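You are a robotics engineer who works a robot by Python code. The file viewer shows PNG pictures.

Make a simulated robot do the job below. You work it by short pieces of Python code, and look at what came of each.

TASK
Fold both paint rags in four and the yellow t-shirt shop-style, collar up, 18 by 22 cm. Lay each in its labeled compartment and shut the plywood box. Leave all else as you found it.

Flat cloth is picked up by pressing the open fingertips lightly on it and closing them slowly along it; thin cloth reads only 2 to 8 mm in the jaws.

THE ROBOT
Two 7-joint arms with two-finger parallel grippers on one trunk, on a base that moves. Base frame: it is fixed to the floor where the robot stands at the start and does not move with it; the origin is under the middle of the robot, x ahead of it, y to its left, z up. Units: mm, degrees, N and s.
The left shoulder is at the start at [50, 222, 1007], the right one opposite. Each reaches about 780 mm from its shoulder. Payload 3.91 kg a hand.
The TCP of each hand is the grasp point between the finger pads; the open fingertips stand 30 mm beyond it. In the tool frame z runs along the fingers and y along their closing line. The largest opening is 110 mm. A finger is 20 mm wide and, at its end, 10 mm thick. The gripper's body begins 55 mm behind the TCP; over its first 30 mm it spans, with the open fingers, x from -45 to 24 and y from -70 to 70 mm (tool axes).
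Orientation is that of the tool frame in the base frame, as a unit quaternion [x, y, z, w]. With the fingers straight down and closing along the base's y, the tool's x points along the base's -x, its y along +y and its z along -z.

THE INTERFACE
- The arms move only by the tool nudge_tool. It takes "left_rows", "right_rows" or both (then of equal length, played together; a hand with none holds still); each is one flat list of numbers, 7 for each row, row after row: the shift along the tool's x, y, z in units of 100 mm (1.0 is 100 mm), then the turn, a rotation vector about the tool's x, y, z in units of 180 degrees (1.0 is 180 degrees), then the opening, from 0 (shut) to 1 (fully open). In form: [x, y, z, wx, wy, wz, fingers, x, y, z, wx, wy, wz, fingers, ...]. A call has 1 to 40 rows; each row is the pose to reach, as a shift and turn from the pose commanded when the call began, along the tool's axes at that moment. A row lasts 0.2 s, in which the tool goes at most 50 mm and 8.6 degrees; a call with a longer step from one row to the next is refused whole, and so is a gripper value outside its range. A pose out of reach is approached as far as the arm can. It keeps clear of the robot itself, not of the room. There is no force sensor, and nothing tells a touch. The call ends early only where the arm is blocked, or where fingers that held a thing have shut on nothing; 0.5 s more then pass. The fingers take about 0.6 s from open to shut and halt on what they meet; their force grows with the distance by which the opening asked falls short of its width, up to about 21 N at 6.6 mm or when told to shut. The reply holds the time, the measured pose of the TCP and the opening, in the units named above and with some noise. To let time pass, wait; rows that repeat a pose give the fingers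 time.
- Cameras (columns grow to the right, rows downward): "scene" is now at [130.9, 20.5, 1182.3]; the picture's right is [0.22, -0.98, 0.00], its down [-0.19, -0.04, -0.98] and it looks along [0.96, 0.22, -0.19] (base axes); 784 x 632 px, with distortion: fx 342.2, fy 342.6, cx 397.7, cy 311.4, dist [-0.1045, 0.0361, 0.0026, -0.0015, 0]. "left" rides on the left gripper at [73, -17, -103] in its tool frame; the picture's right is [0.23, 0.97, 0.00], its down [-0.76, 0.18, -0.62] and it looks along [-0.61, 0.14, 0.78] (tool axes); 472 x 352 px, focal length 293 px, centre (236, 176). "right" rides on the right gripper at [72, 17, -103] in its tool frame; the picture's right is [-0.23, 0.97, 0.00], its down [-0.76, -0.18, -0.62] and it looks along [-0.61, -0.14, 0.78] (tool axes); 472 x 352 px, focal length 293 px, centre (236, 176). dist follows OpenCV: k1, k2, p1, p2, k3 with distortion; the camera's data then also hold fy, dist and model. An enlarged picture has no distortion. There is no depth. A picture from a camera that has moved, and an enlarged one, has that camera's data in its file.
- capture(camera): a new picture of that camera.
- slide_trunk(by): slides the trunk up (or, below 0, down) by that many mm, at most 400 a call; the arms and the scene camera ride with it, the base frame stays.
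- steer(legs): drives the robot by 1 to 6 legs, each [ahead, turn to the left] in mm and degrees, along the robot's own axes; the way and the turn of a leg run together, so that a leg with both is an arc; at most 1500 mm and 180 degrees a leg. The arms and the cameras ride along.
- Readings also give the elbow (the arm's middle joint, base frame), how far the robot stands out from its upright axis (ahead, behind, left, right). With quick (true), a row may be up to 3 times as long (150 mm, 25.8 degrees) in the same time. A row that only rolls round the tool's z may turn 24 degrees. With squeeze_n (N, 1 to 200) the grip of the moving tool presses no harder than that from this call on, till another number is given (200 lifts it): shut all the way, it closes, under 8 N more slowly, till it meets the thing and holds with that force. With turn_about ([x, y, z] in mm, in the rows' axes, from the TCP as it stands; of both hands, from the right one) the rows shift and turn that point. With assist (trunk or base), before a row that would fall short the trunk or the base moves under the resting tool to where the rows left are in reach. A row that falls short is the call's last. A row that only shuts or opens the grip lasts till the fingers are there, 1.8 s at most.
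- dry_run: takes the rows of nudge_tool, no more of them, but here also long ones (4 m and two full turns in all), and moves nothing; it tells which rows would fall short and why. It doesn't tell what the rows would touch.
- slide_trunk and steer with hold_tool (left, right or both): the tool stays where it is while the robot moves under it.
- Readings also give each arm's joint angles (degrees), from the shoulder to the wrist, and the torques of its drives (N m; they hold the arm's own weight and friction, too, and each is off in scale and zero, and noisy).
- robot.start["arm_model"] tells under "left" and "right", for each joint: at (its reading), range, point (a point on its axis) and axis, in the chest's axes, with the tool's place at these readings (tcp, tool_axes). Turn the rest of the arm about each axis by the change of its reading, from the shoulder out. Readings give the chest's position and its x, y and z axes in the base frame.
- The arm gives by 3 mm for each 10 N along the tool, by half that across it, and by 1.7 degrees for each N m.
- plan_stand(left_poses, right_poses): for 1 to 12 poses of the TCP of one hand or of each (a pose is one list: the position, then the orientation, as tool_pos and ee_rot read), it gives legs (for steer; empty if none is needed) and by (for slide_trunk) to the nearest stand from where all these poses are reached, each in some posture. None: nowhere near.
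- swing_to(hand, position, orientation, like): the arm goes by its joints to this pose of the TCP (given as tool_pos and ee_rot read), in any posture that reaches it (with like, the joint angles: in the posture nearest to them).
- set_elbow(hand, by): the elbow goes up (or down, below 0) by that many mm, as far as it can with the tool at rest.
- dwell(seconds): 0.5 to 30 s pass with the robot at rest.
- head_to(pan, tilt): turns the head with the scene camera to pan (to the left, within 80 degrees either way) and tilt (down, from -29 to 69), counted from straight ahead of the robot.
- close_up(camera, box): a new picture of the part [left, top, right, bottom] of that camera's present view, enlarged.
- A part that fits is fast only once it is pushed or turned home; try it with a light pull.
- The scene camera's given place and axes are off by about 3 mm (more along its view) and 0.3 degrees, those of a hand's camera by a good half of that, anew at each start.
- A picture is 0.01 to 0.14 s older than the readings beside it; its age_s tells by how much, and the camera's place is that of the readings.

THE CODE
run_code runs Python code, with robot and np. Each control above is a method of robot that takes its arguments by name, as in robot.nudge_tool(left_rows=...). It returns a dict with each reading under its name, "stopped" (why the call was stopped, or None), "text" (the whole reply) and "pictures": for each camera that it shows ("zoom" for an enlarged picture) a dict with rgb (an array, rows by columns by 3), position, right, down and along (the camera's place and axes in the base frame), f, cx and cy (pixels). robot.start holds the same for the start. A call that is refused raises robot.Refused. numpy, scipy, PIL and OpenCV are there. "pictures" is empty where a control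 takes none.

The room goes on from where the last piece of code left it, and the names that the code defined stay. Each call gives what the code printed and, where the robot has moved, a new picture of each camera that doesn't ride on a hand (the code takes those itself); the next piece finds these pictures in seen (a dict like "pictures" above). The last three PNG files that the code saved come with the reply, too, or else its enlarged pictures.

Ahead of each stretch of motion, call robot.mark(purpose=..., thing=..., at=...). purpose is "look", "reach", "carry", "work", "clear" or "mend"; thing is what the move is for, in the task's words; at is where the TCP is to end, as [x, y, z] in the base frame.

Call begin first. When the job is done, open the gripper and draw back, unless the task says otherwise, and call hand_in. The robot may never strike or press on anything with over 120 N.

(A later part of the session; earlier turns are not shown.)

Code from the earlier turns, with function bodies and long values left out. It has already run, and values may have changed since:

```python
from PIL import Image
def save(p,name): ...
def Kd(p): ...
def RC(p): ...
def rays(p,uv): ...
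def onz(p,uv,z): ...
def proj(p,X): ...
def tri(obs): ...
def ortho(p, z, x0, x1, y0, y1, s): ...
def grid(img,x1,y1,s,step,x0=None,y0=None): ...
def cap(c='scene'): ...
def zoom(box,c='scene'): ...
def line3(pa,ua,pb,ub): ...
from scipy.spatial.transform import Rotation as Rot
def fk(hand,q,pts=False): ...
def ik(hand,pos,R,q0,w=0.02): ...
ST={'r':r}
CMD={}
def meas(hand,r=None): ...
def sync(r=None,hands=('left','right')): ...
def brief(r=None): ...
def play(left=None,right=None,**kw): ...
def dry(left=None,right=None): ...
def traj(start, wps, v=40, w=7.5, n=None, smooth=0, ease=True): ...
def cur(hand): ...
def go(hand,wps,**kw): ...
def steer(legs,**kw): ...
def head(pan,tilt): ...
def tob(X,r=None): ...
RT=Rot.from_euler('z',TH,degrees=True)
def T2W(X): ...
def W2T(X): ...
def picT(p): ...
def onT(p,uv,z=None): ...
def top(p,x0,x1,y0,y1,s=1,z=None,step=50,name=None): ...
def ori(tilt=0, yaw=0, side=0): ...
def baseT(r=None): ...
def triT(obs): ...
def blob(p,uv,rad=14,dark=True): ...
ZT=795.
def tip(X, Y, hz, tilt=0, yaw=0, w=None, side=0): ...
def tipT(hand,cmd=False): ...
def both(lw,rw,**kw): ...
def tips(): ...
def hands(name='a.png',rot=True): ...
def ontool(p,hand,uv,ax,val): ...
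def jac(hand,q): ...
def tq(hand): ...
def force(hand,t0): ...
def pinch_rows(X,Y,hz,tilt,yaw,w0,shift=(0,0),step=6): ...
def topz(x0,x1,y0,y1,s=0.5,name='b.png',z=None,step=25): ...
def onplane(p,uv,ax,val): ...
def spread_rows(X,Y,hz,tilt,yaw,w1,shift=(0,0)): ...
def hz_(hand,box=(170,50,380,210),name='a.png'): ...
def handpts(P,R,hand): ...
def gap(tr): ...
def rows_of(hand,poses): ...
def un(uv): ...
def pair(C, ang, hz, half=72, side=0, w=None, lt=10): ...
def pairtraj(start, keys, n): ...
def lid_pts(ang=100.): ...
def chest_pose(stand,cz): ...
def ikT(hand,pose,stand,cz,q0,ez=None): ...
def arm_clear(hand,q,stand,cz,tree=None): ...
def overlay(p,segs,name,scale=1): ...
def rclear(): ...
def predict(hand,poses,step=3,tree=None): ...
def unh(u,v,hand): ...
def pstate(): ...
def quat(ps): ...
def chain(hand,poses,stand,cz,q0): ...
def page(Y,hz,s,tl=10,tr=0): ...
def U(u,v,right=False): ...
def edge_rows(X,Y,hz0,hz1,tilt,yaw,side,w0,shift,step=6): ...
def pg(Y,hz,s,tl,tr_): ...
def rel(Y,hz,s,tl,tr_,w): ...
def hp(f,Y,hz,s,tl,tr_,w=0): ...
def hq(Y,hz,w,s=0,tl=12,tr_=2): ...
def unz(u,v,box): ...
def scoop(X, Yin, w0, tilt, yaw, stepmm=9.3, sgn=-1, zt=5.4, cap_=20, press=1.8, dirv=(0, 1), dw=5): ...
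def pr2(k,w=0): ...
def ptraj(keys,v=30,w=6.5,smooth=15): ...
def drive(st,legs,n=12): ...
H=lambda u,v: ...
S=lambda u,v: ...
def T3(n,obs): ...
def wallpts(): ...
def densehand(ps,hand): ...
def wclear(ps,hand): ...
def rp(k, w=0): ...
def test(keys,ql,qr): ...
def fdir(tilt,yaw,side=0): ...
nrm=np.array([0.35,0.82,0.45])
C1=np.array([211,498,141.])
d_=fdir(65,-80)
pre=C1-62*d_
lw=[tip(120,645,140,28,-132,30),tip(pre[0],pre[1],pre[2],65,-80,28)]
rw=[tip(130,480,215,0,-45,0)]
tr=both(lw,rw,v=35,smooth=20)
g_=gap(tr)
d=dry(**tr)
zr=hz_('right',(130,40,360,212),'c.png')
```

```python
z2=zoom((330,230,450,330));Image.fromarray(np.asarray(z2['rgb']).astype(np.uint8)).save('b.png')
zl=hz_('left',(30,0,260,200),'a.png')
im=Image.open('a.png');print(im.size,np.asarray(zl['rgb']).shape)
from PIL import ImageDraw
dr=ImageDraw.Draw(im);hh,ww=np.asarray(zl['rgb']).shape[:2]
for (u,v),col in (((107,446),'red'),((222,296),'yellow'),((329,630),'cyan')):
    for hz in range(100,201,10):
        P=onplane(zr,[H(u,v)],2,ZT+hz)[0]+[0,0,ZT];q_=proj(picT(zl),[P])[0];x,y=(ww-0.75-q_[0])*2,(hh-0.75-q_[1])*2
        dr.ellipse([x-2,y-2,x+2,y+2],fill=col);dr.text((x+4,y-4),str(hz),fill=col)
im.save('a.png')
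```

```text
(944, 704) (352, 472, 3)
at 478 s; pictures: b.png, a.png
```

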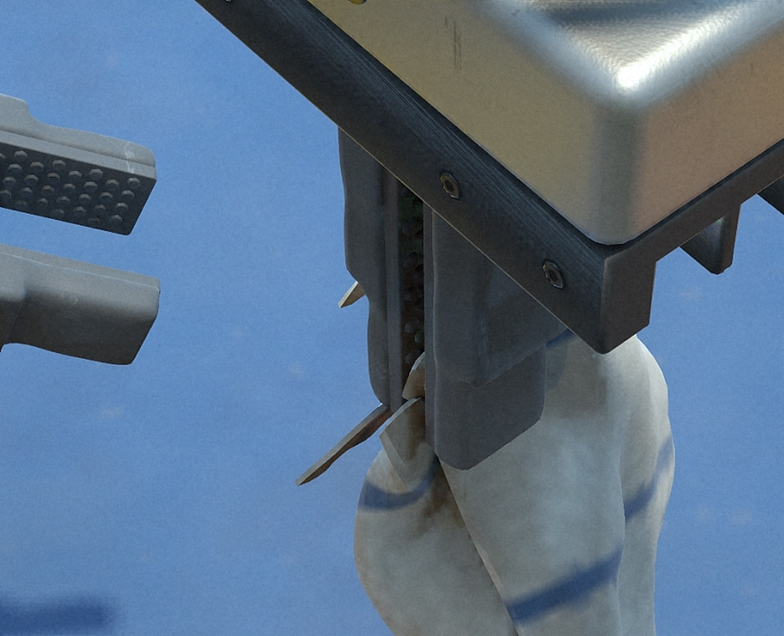

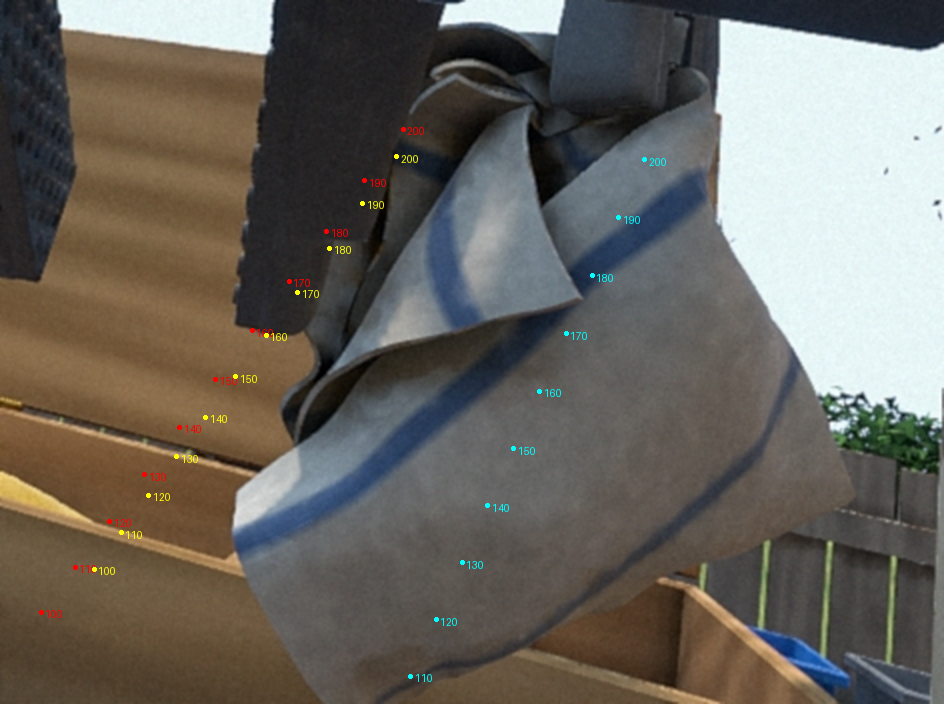

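```python
for k,a,b in [('L1c',(107,446),(339,306)),('L3c',(329,630),(297,484))]:
    X,e=triT([(zr,H(*a)),(z2,b)]);print(k,X-[0,0,ZT],e)
print(triT([(zr,H(329,630)),(zl,H(582,298))]),triT([(z2,(297,484)),(zl,H(582,298))]))
print(triT([(zr,H(250,384)),(zl,H(237,492))]))
for hz in (150,165,180,195,210): print(hz,onplane(zr,[H(107,446),H(110,360),H(135,305),H(172,245),H(200,175),H(230,133),H(222,296),H(230,235),H(150,327),H(260,358)],2,ZT+hz)[:,:2].round().tolist())
```

```text
L1c [185.9 509.5 169.8] [2.6, 2.6]
L3c [140.2 513.2 167.6] [2.2, 2.2]
(array([139.3, 512.9, 971.2]), [0.0, 0.0]) (array([137.1, 513.9, 969.5]), [2.8, 2.8])
(array([196.2, 474. , 922.6]), [0.2, 0.2])
150 [[199.0, 504.0], [211.0, 491.0], [215.0, 480.0], [218.0, 465.0], [225.0, 449.0], [227.0, 437.0], [202.0, 469.0], [210.0, 457.0], [209.0, 482.0], [187.0, 476.0]]
165 [[191.0, 507.0], [202.0, 495.0], [206.0, 484.0], [209.0, 471.0], [215.0, 456.0], [217.0, 445.0], [194.0, 475.0], [201.0, 464.0], [200.0, 486.0], [180.0, 481.0]]
180 [[183.0, 510.0], [193.0, 499.0], [196.0, 489.0], [199.0, 477.0], [205.0, 463.0], [207.0, 453.0], [185.0, 480.0], [192.0, 470.0], [191.0, 491.0], [173.0, 486.0]]
195 [[175.0, 513.0], [184.0, 503.0], [187.0, 494.0], [189.0, 483.0], [195.0, 470.0], [196.0, 461.0], [177.0, 486.0], [183.0, 477.0], [182.0, 496.0], [165.0, 491.0]]
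210 [[166.0, 516.0], [175.0, 507.0], [177.0, 499.0], [180.0, 489.0], [185.0, 478.0], [186.0, 469.0], [168.0, 492.0], [174.0, 483.0], [173.0, 500.0], [158.0, 496.0]]
at 478 s; pictures: none, as the robot has not moved
```

```python
print(triT([(zr,H(280,510)),(zl,H(468,327))]))
d_=fdir(65,-80);F_=np.array([189,492,174.])
Ll=traj(cur('left'),[tip(*(F_-42*d_),65,-80,24),tip(*F_,65,-80,24)],v=18,smooth=8)
tr=dict(left=Ll,right=[cur('right')]*len(Ll));print(gap(tr));assert 'every row' in dry(left=Ll)
robot.mark(purpose='mend',thing='white paint rag',at=Ll[-1][0].round().tolist())
play(left=Ll);tips()
zl=hz_('left',(60,10,300,190),'a.png');zr=hz_('right',(200,30,430,202),'c.png')
```

```text
(array([157.3, 501.4, 963.9]), [1.2, 1.2])
[45. 29. 18. 20. 17. 20.]
t 479.6 l [189.  492.  173.8] d [-0.   0.  -0.2] w 23.8 | r [130.  480.6 215.4] d [0.  0.6 0.4] w 4.8
at 480 s; pictures: scene, a.png, c.png
```

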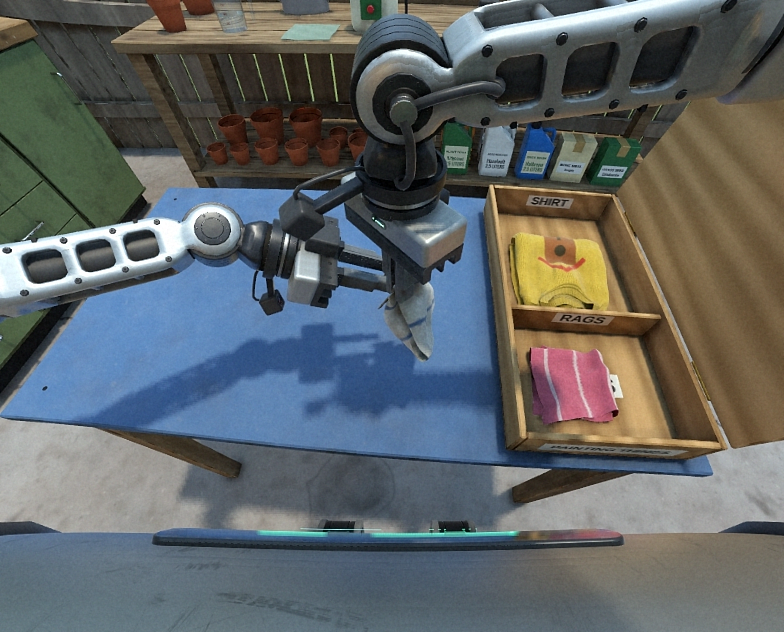

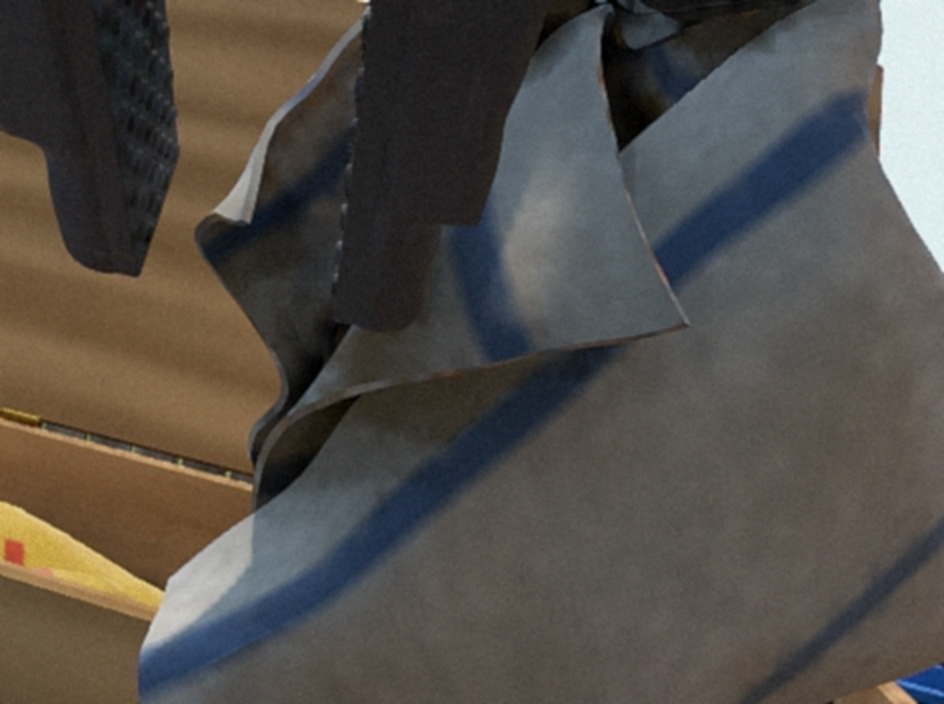

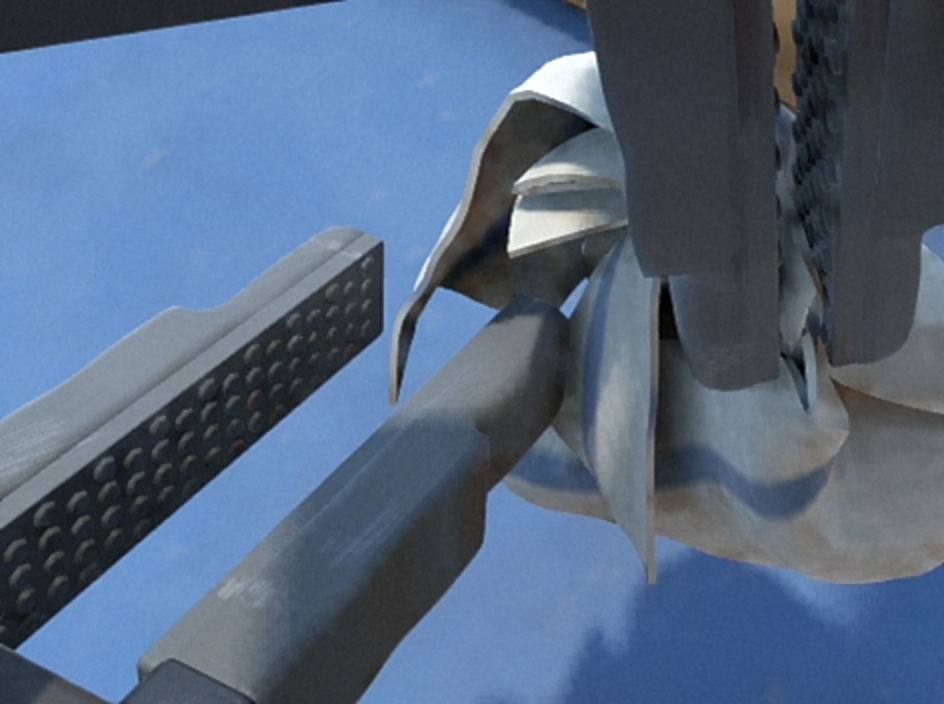

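```python
X,e=triT([(zr,H(393,403)),(zl,H(250,222))]);P,R=meas('left');loc=R.inv().apply(T2W(X)-P);print(X-[0,0,ZT],e,'in tool',loc.round(1))
X2,e=triT([(zr,H(440,285)),(zl,H(197,232))]);print(R.inv().apply(T2W(X2)-P).round(1),e)
```

```text
[184.9 508.9 175.8] [0.2, 0.2] in tool [ 5.6 -1.1 13.5]
[-1.7  6.4 33.6] [1.6, 1.6]
at 480 s; pictures: none, as the robot has not moved
```

```python
P0,R0=CMD['left'];P1=P0+R0.apply([3.5,1.5,5])
Ll=[(P0+(P1-P0)*0.6,R0,18/110),(P1,R0,13/110),(P1,R0,0),(P1,R0,0)]
robot.mark(purpose='mend',thing='white paint rag',at=P1.round().tolist())
play(left=Ll);tips()
zl=hz_('left',(110,10,350,190),'a.png');zr=hz_('right',(200,30,430,202),'c.png')
```

```text
t 481.2 l [190.8 489.8 168.3] d [-0.2  0.6 -0.4] w 1.7 | r [130.1 480.6 215.5] d [0.1 0.6 0.5] w 4.8
at 481 s; pictures: scene, a.png, c.png
```

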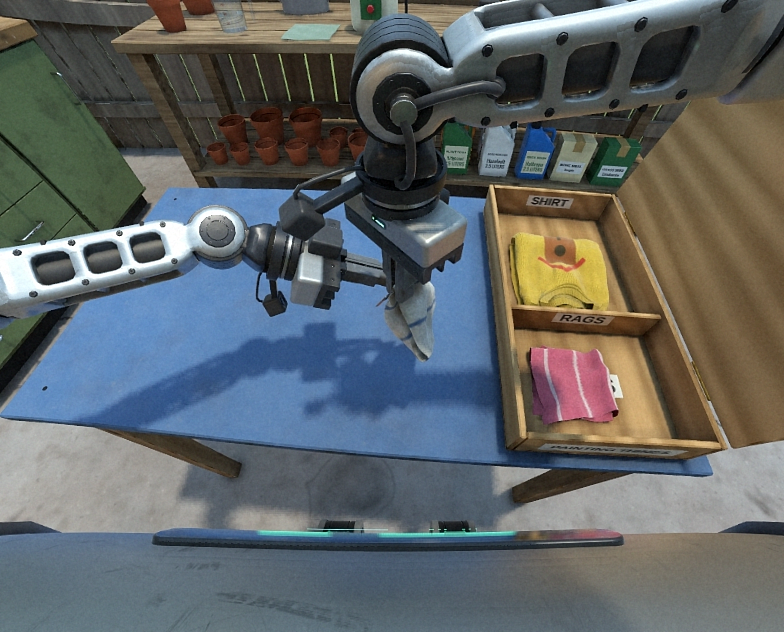

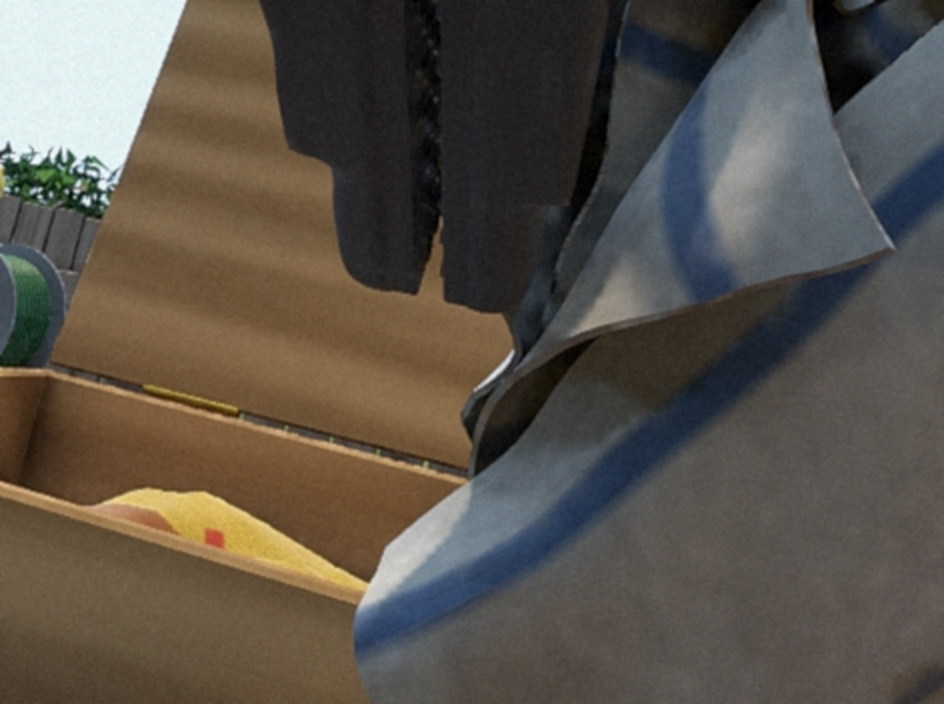

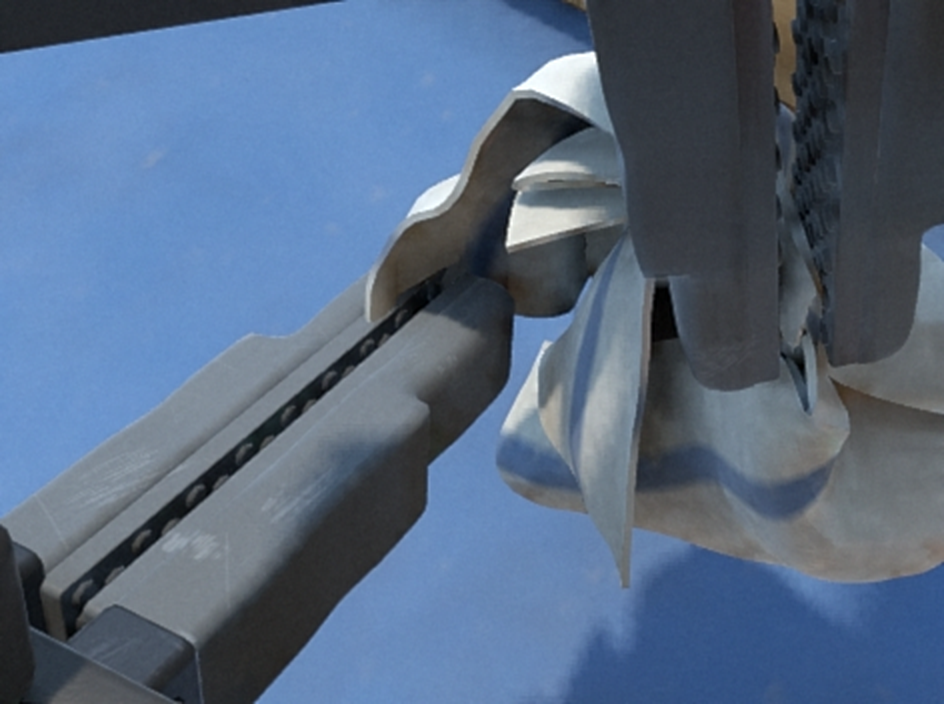

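```python
zr=hz_('right',(300,85,365,135),'c.png');zl=hz_('left',(200,60,290,130),'a.png')
z2=zoom((355,245,415,295));Image.fromarray(np.asarray(z2['rgb']).astype(np.uint8)).save('b.png')
```

```text
at 481 s; pictures: c.png, a.png, b.png
```

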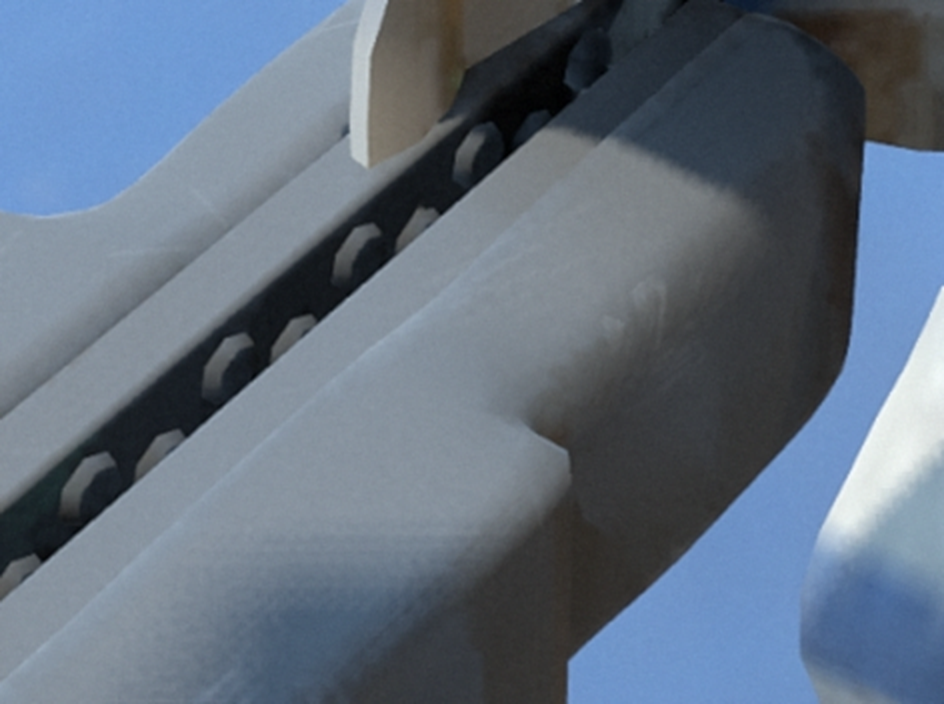

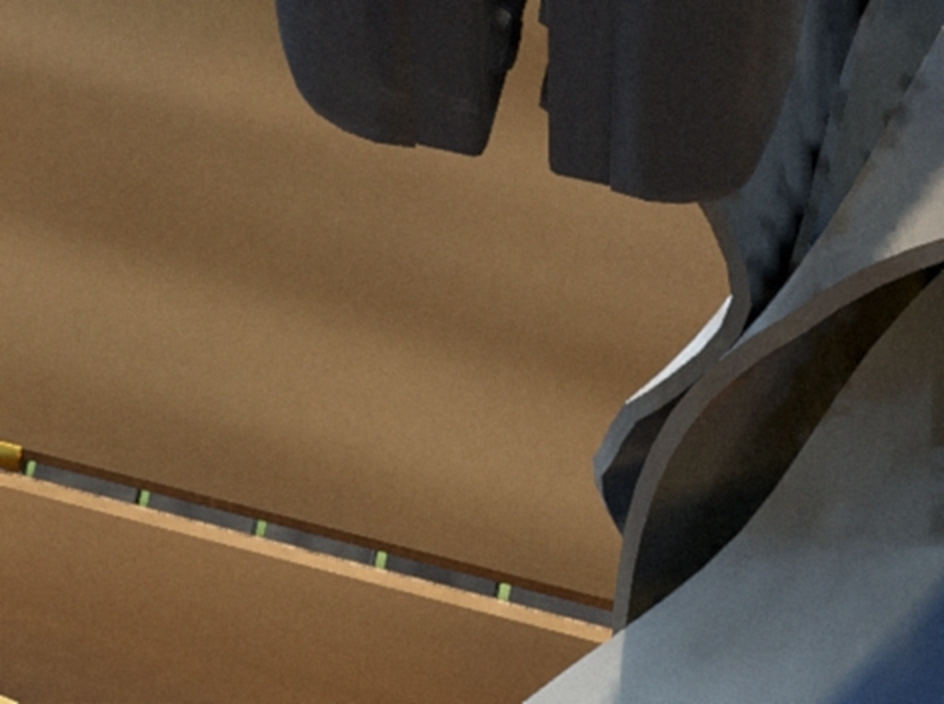

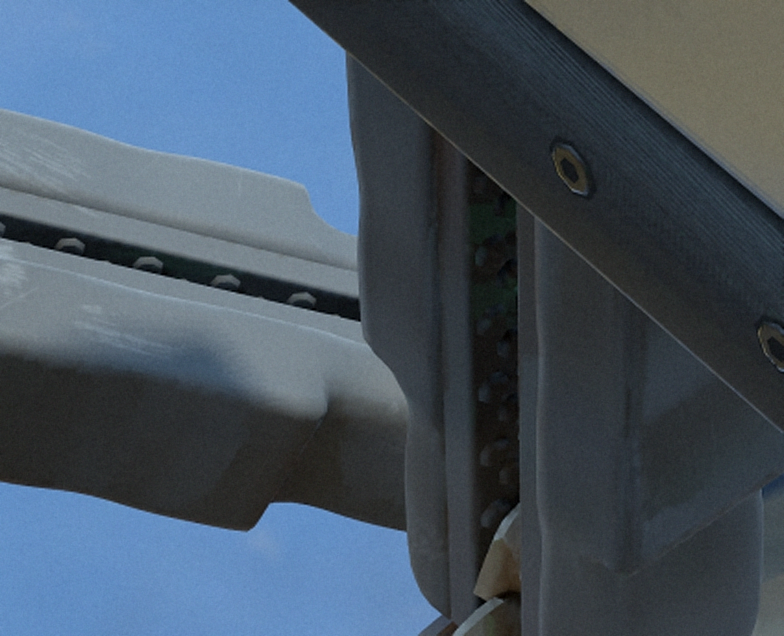

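```python
P0,R0=CMD['left'];print((RT.inv()*R0).as_matrix().round(2))
Ll=[(P0+R0.apply([0,1,-2]),R0,18/110),(P0+R0.apply([0,2,-4]),R0,32/110),(P0+R0.apply([-3,2,-4]),R0,32/110),(P0+R0.apply([-7,1,-2]),R0,32/110)]
robot.mark(purpose='mend',thing='white paint rag',at=Ll[-1][0].round().tolist())
play(left=Ll);tips()
zl=hz_('left',(110,10,350,190),'a.png');zr=hz_('right',(200,30,430,202),'c.png')
```

```text
[[-0.1  1.   0.2]
 [ 0.4  0.2 -0.9]
 [-0.9  0.  -0.4]]
t 482.5 l [191.9 488.3 176. ] d [-0.3 -0.   0.1] w 32.0 | r [130.1 480.6 215.5] d [0.1 0.6 0.5] w 4.8
at 483 s; pictures: scene, a.png, c.png
```

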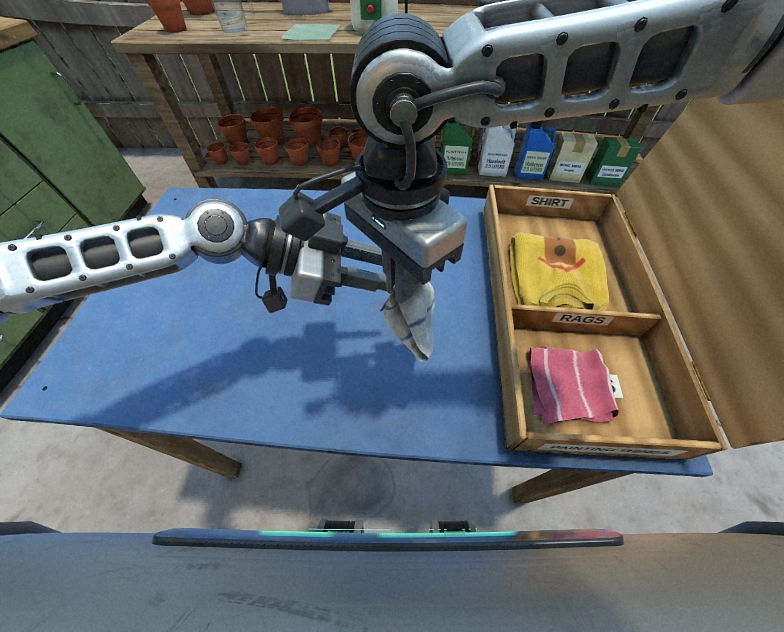

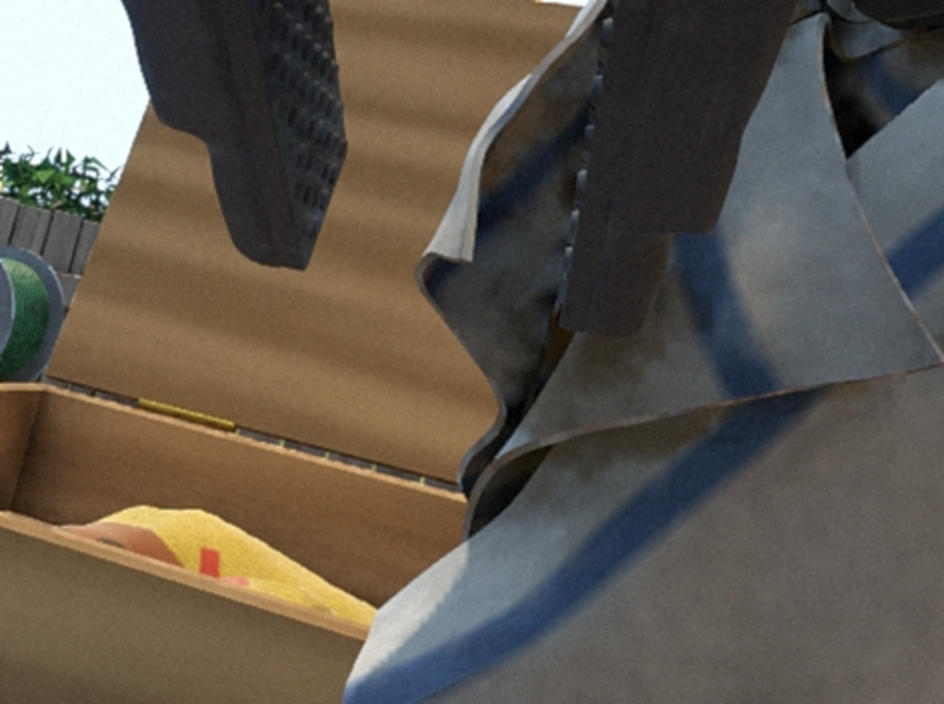

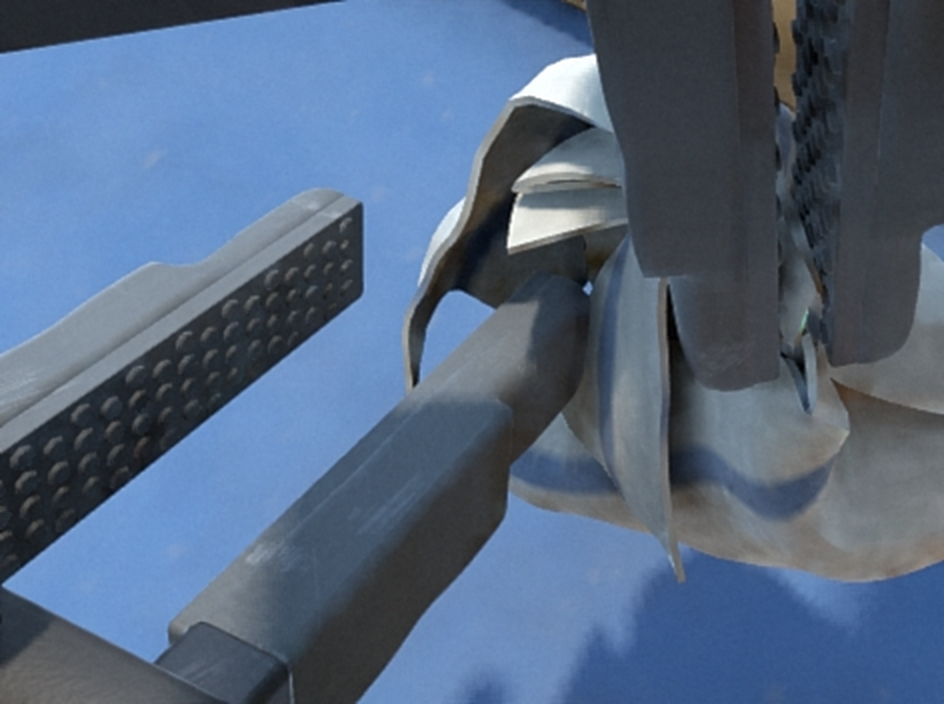

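```python
P0,R0=CMD['left']
Ll=[(P0+R0.apply([-0.5,-1,0]),R0,25/110),(P0+R0.apply([-1,-2,0]),R0,18/110),(P0+R0.apply([-1.5,-2.5,0]),R0,13/110),(P0+R0.apply([-2,-2.5,0]),R0,0),(P0+R0.apply([-2,-2.5,0]),R0,0)]
robot.mark(purpose='mend',thing='white paint rag',at=Ll[-1][0].round().tolist())
play(left=Ll);tips()
zl=hz_('left',(110,10,350,190),'a.png');zr=hz_('right',(200,30,430,202),'c.png')
```

```text
t 484.0 l [189.9 487.7 177.9] d [-0.   0.7  0.2] w 2.0 | r [130.1 480.6 215.5] d [0.1 0.6 0.5] w 4.8
at 485 s; pictures: scene, a.png, c.png
```

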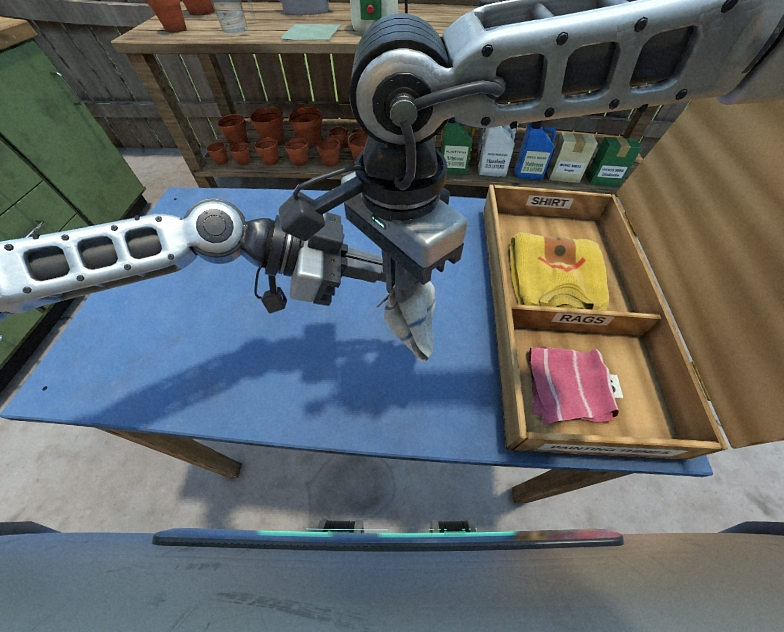

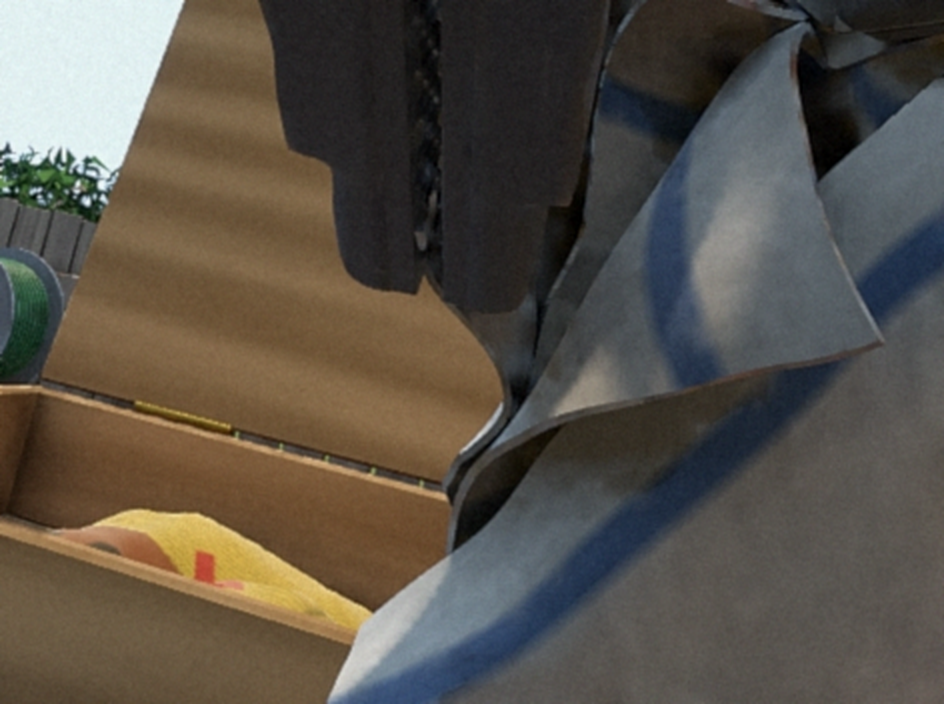

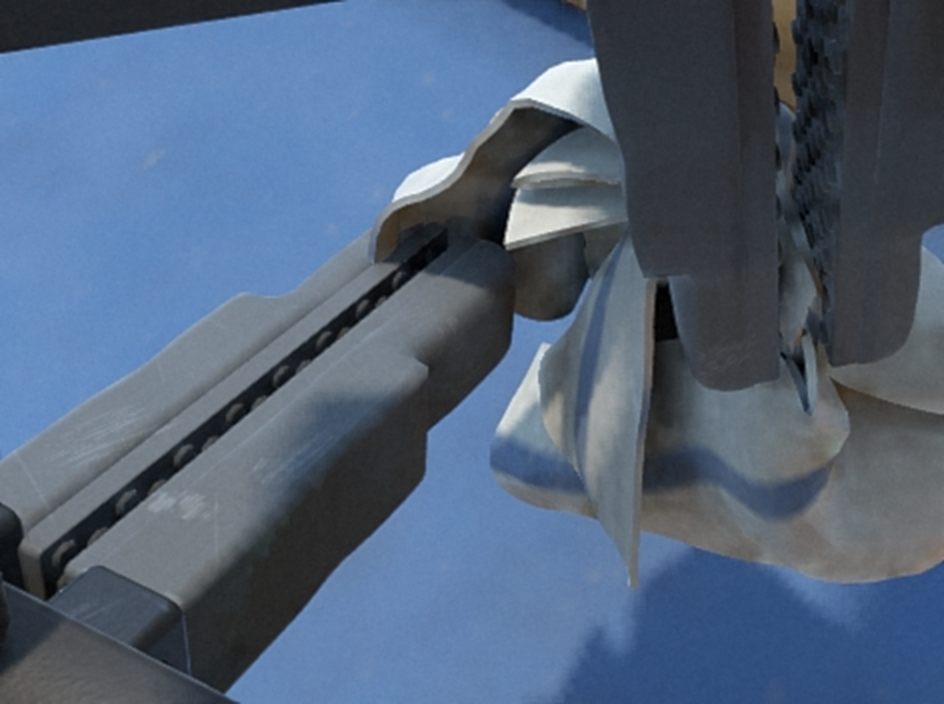

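```python
Ll=traj(cur('left'),[tip(192,520,182,62,-80,0)],v=14)
robot.mark(purpose='mend',thing='white paint rag',at=Ll[-1][0].round().tolist())
play(left=Ll);tips()
zl=hz_('left',(110,10,350,190),'a.png');zr=hz_('right',(230,40,460,212),'c.png')
z2=zoom((335,235,425,310));Image.fromarray(np.asarray(z2['rgb']).astype(np.uint8)).save('b.png')
```

```text
t 485.7 l [190.4 518.8 182.3] d [-1.6 -1.2  0.3] w 2.0 | r [130.5 481.1 214.8] d [ 0.5  1.1 -0.2] w 5.1
at 486 s; pictures: scene, a.png, c.png, b.png
```

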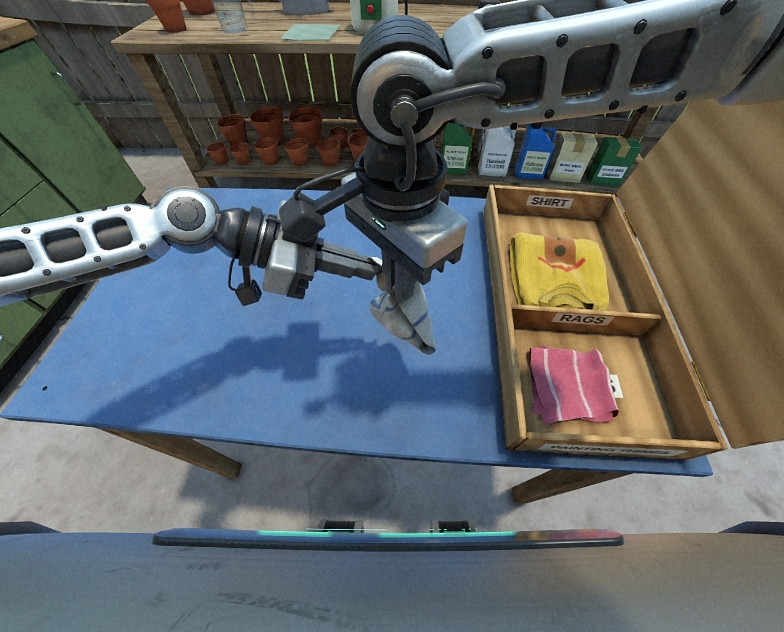

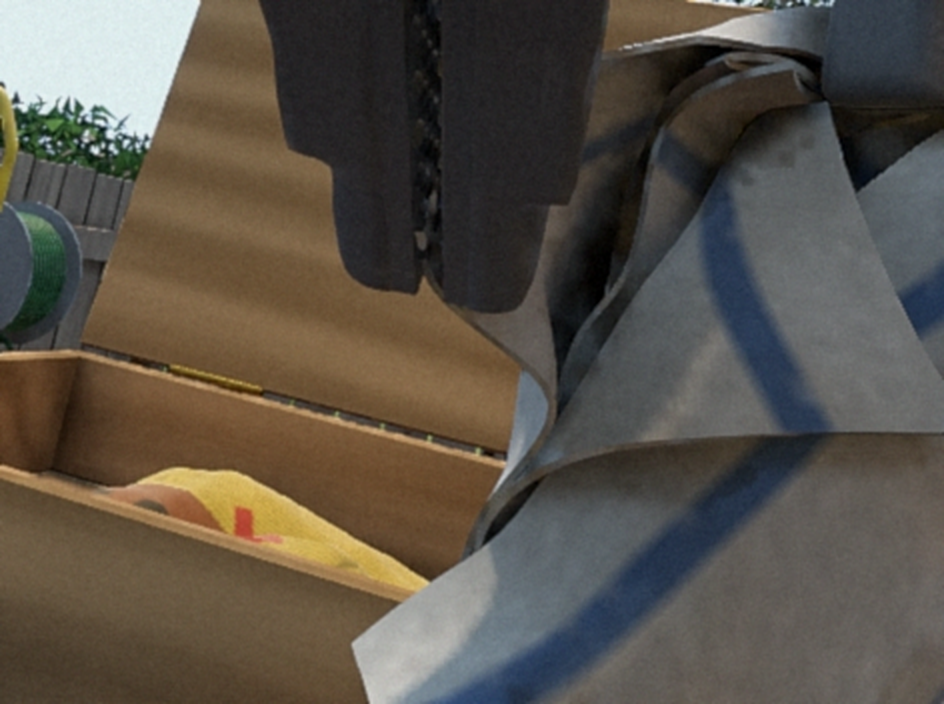

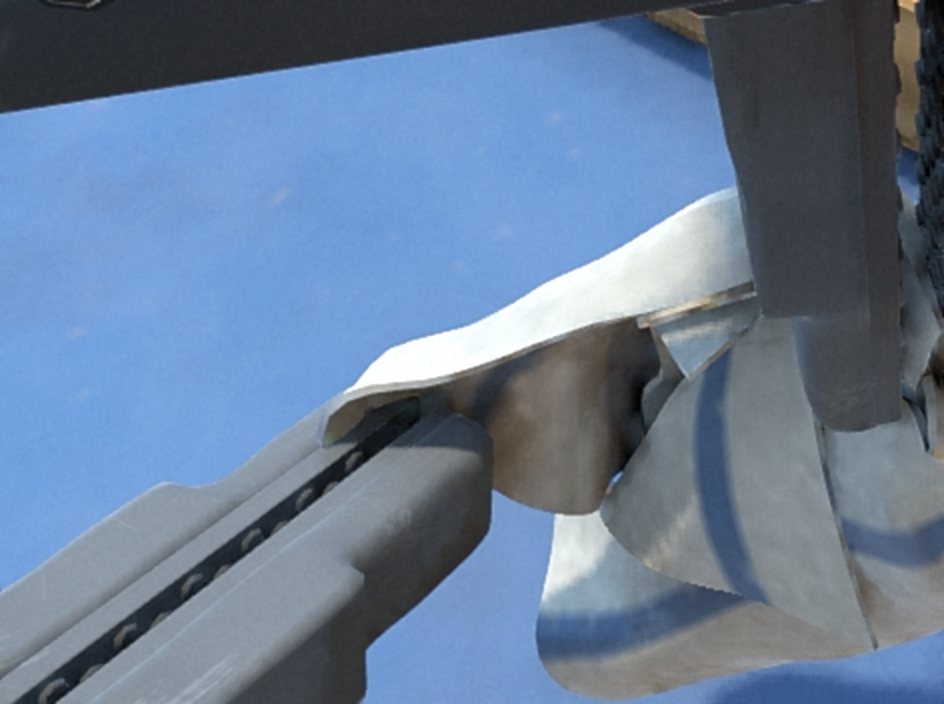

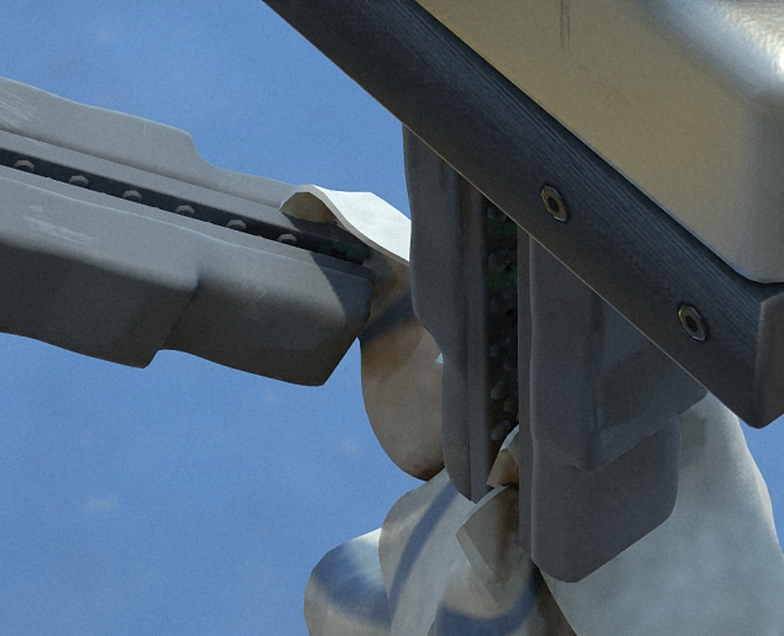

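```python
R1=[tip(130,481,215,0,-45,16),tip(129,480,217,0,-45,32),tip(127,478,224,0,-45,40)]
L1=[cur('left')]*2+[tip(193,526,184,61,-80,0)]
rw=[tip(122,462,255,-8,-58,40),tip(140,430,240,-40,-90,36)]
lw=[tip(196,585,235,48,-83,0),tip(195,625,365,25,-90,0)]
n=max(len(traj(L1[-1],lw,v=30,smooth=20)),len(traj(R1[-1],rw,v=30,smooth=15)))
tr=dict(left=L1+traj(L1[-1],lw,v=30,smooth=20,n=n),right=R1+traj(R1[-1],rw,v=30,smooth=15,n=n));g_=gap(tr);print(g_);d=dry(**tr);print(d)
predict('right',tr['right'],3);predict('left',tr['left'],4)
```

```text
[ 25.  27.  35.  39.  57.  77.  94. 108. 123. 144. 161. 182. 192.]
every row is in reach
[ 130.  481. 1040.] 0 [ 104.   17. -100.  110.  -79.   80.  -39.] [190. 170. 197. 407.] [ 138.  196. 1274.]
[ 126.  474. 1056.] 0 [105.  20. -98. 112. -77.  81. -37.] [182. 162. 189. 401.] [ 134.  182. 1280.]
[ 127.  450. 1076.] 0 [104.  33. -95. 117. -73.  74. -29.] [125. 105. 132. 373.] [ 116.  119. 1270.]
[ 134.  428. 1066.] 0 [ 98.  47. -94. 124. -75.  61. -23.] [ 59.  39.  66. 316.] [  83.   56. 1239.]
[ 140.  411. 1058.] 0 [ 93.  58. -95. 128. -77.  49. -20.] [ 18.  -2.  25. 258.] [  46.   16. 1216.]
[ 140.  411. 1058.] 0 [ 93.  58. -95. 128. -77.  49. -20.] [ 18.  -2.  25. 258.] [  46.   16. 1216.]
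[187. 546. 991.] 0 [ 65.  54. -84. 110. 120. -32. -58.] [673. 850. 656. 489.] [ -28.  926. 1129.]
[ 191.  578. 1020.] 0 [ 73.  57. -85. 111. 118. -42. -52.] [673. 866. 684. 526.] [ -33.  937. 1158.]
[ 194.  619. 1105.] 0 [ 91.  56. -83. 108. 118. -67. -42.] [673. 874. 712. 586.] [ -23.  935. 1215.]
[ 195.  638. 1187.] 0 [106.  49. -82.  99. 120. -88. -39.] [673. 858. 715. 625.] [   1.  911. 1268.]
[ 195.  638. 1187.] 0 [106.  49. -82.  99. 120. -88. -39.] [673. 858. 715. 625.] [   1.  911. 1268.]
at 486 s; pictures: scene
```

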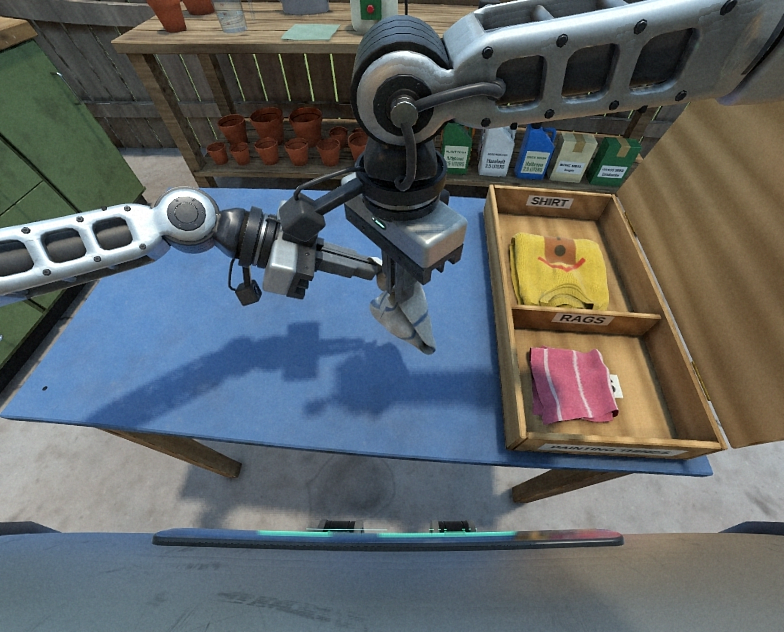

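```python
rw=[tip(124,468,250,-2,-58,40),tip(130,465,255,-8,-90,36)]
lw=[tip(196,590,235,48,-83,0),tip(195,650,365,25,-90,0)]
n=max(len(traj(L1[-1],lw,v=30,smooth=20)),len(traj(R1[-1],rw,v=30,smooth=15)))
tr=dict(left=L1+traj(L1[-1],lw,v=30,smooth=20,n=n),right=R1+traj(R1[-1],rw,v=30,smooth=15,n=n));g_=gap(tr);print(g_);assert 'every row' in dry(**tr)
predict('right',tr['right'],5)
robot.mark(purpose='mend',thing='white paint rag',at=lw[-1][0].round().tolist())
play(**tr);tips();print(rclear())
hands('b.png');z2=zoom((170,170,420,400));Image.fromarray(np.asarray(z2['rgb']).astype(np.uint8)).save('a.png')
```

```text
[ 25.  27.  35.  37.  55.  72.  67.  67.  79.  88.  95. 101.]
[ 130.  481. 1040.] 0 [ 104.   17. -100.  110.  -79.   80.  -39.] [190. 170. 197. 407.] [ 138.  196. 1274.]
[ 125.  467. 1073.] 0 [108.  21. -97. 113. -74.  81. -27.] [181. 161. 188. 402.] [ 129.  174. 1292.]
[ 130.  461. 1079.] 0 [109.  26. -98. 116. -74.  76.  -0.] [165. 145. 172. 413.] [ 121.  149. 1296.]
[ 130.  461. 1080.] 0 [109.  27. -98. 116. -74.  75.   2.] [164. 144. 171. 414.] [ 120.  147. 1297.]
t 488.9 l [194.7 650.5 365.4] d [-0.3  0.5  0.4] w 2.0 | r [130.4 465.2 254.8] d [ 0.4  0.2 -0.2] w 36.7
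(array([166., 146., 173., 417.]), array([ 121.,  151., 1296.]))
at 490 s; pictures: scene, b.png, a.png
```

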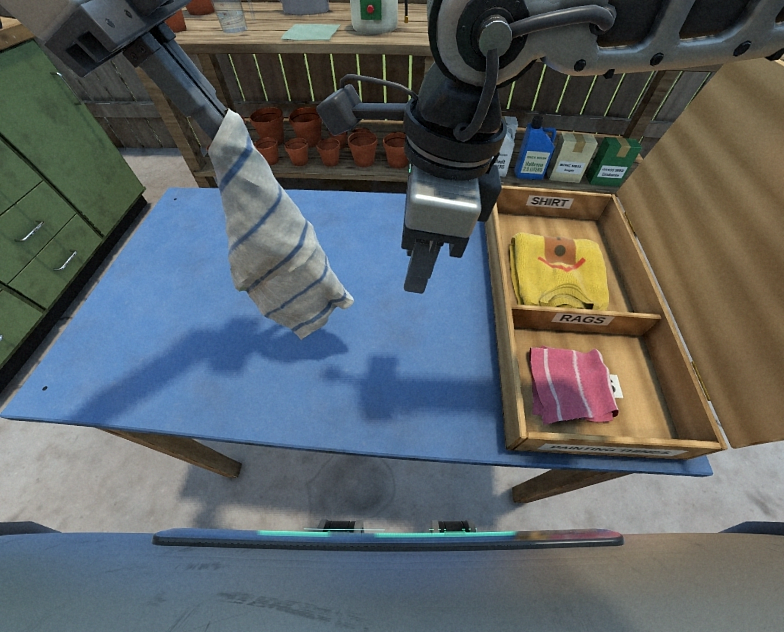

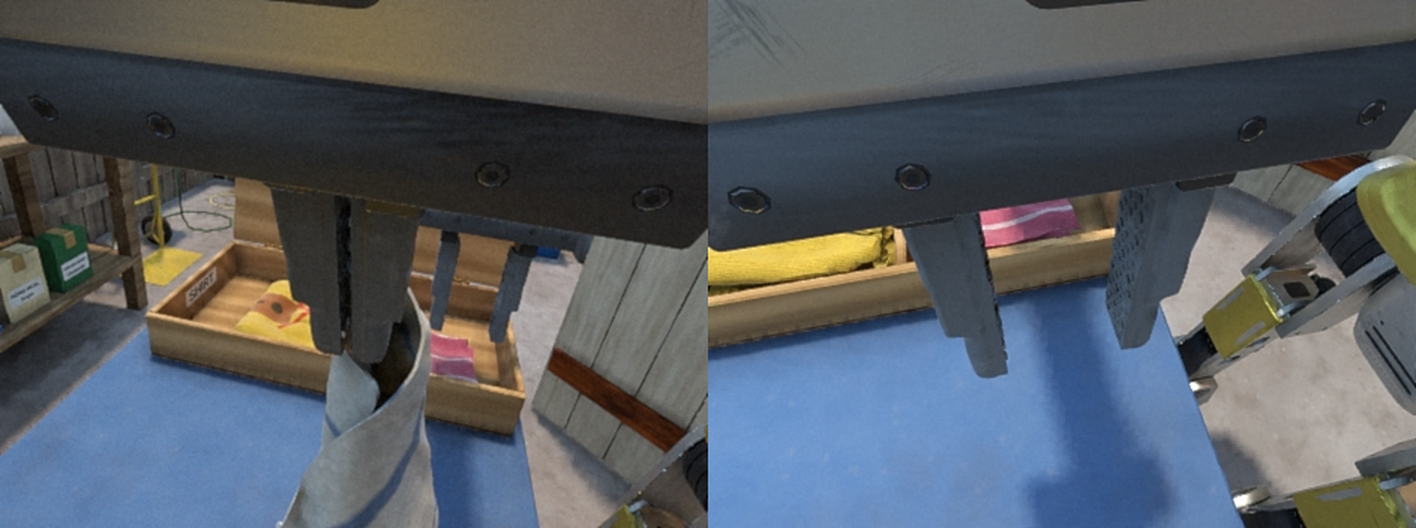

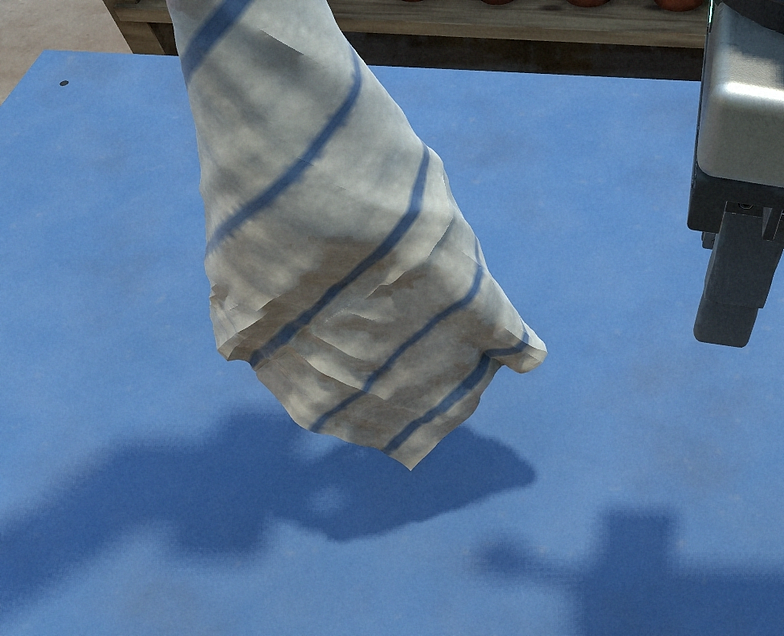

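```python
z2=zoom((190,90,400,350));Image.fromarray(np.asarray(z2['rgb']).astype(np.uint8)).save('a.png')
zl=hz_('left',(140,0,340,150),'b.png');print(ST['r']['time_s'])
```

```text
488.9
at 493 s; pictures: a.png, b.png
```

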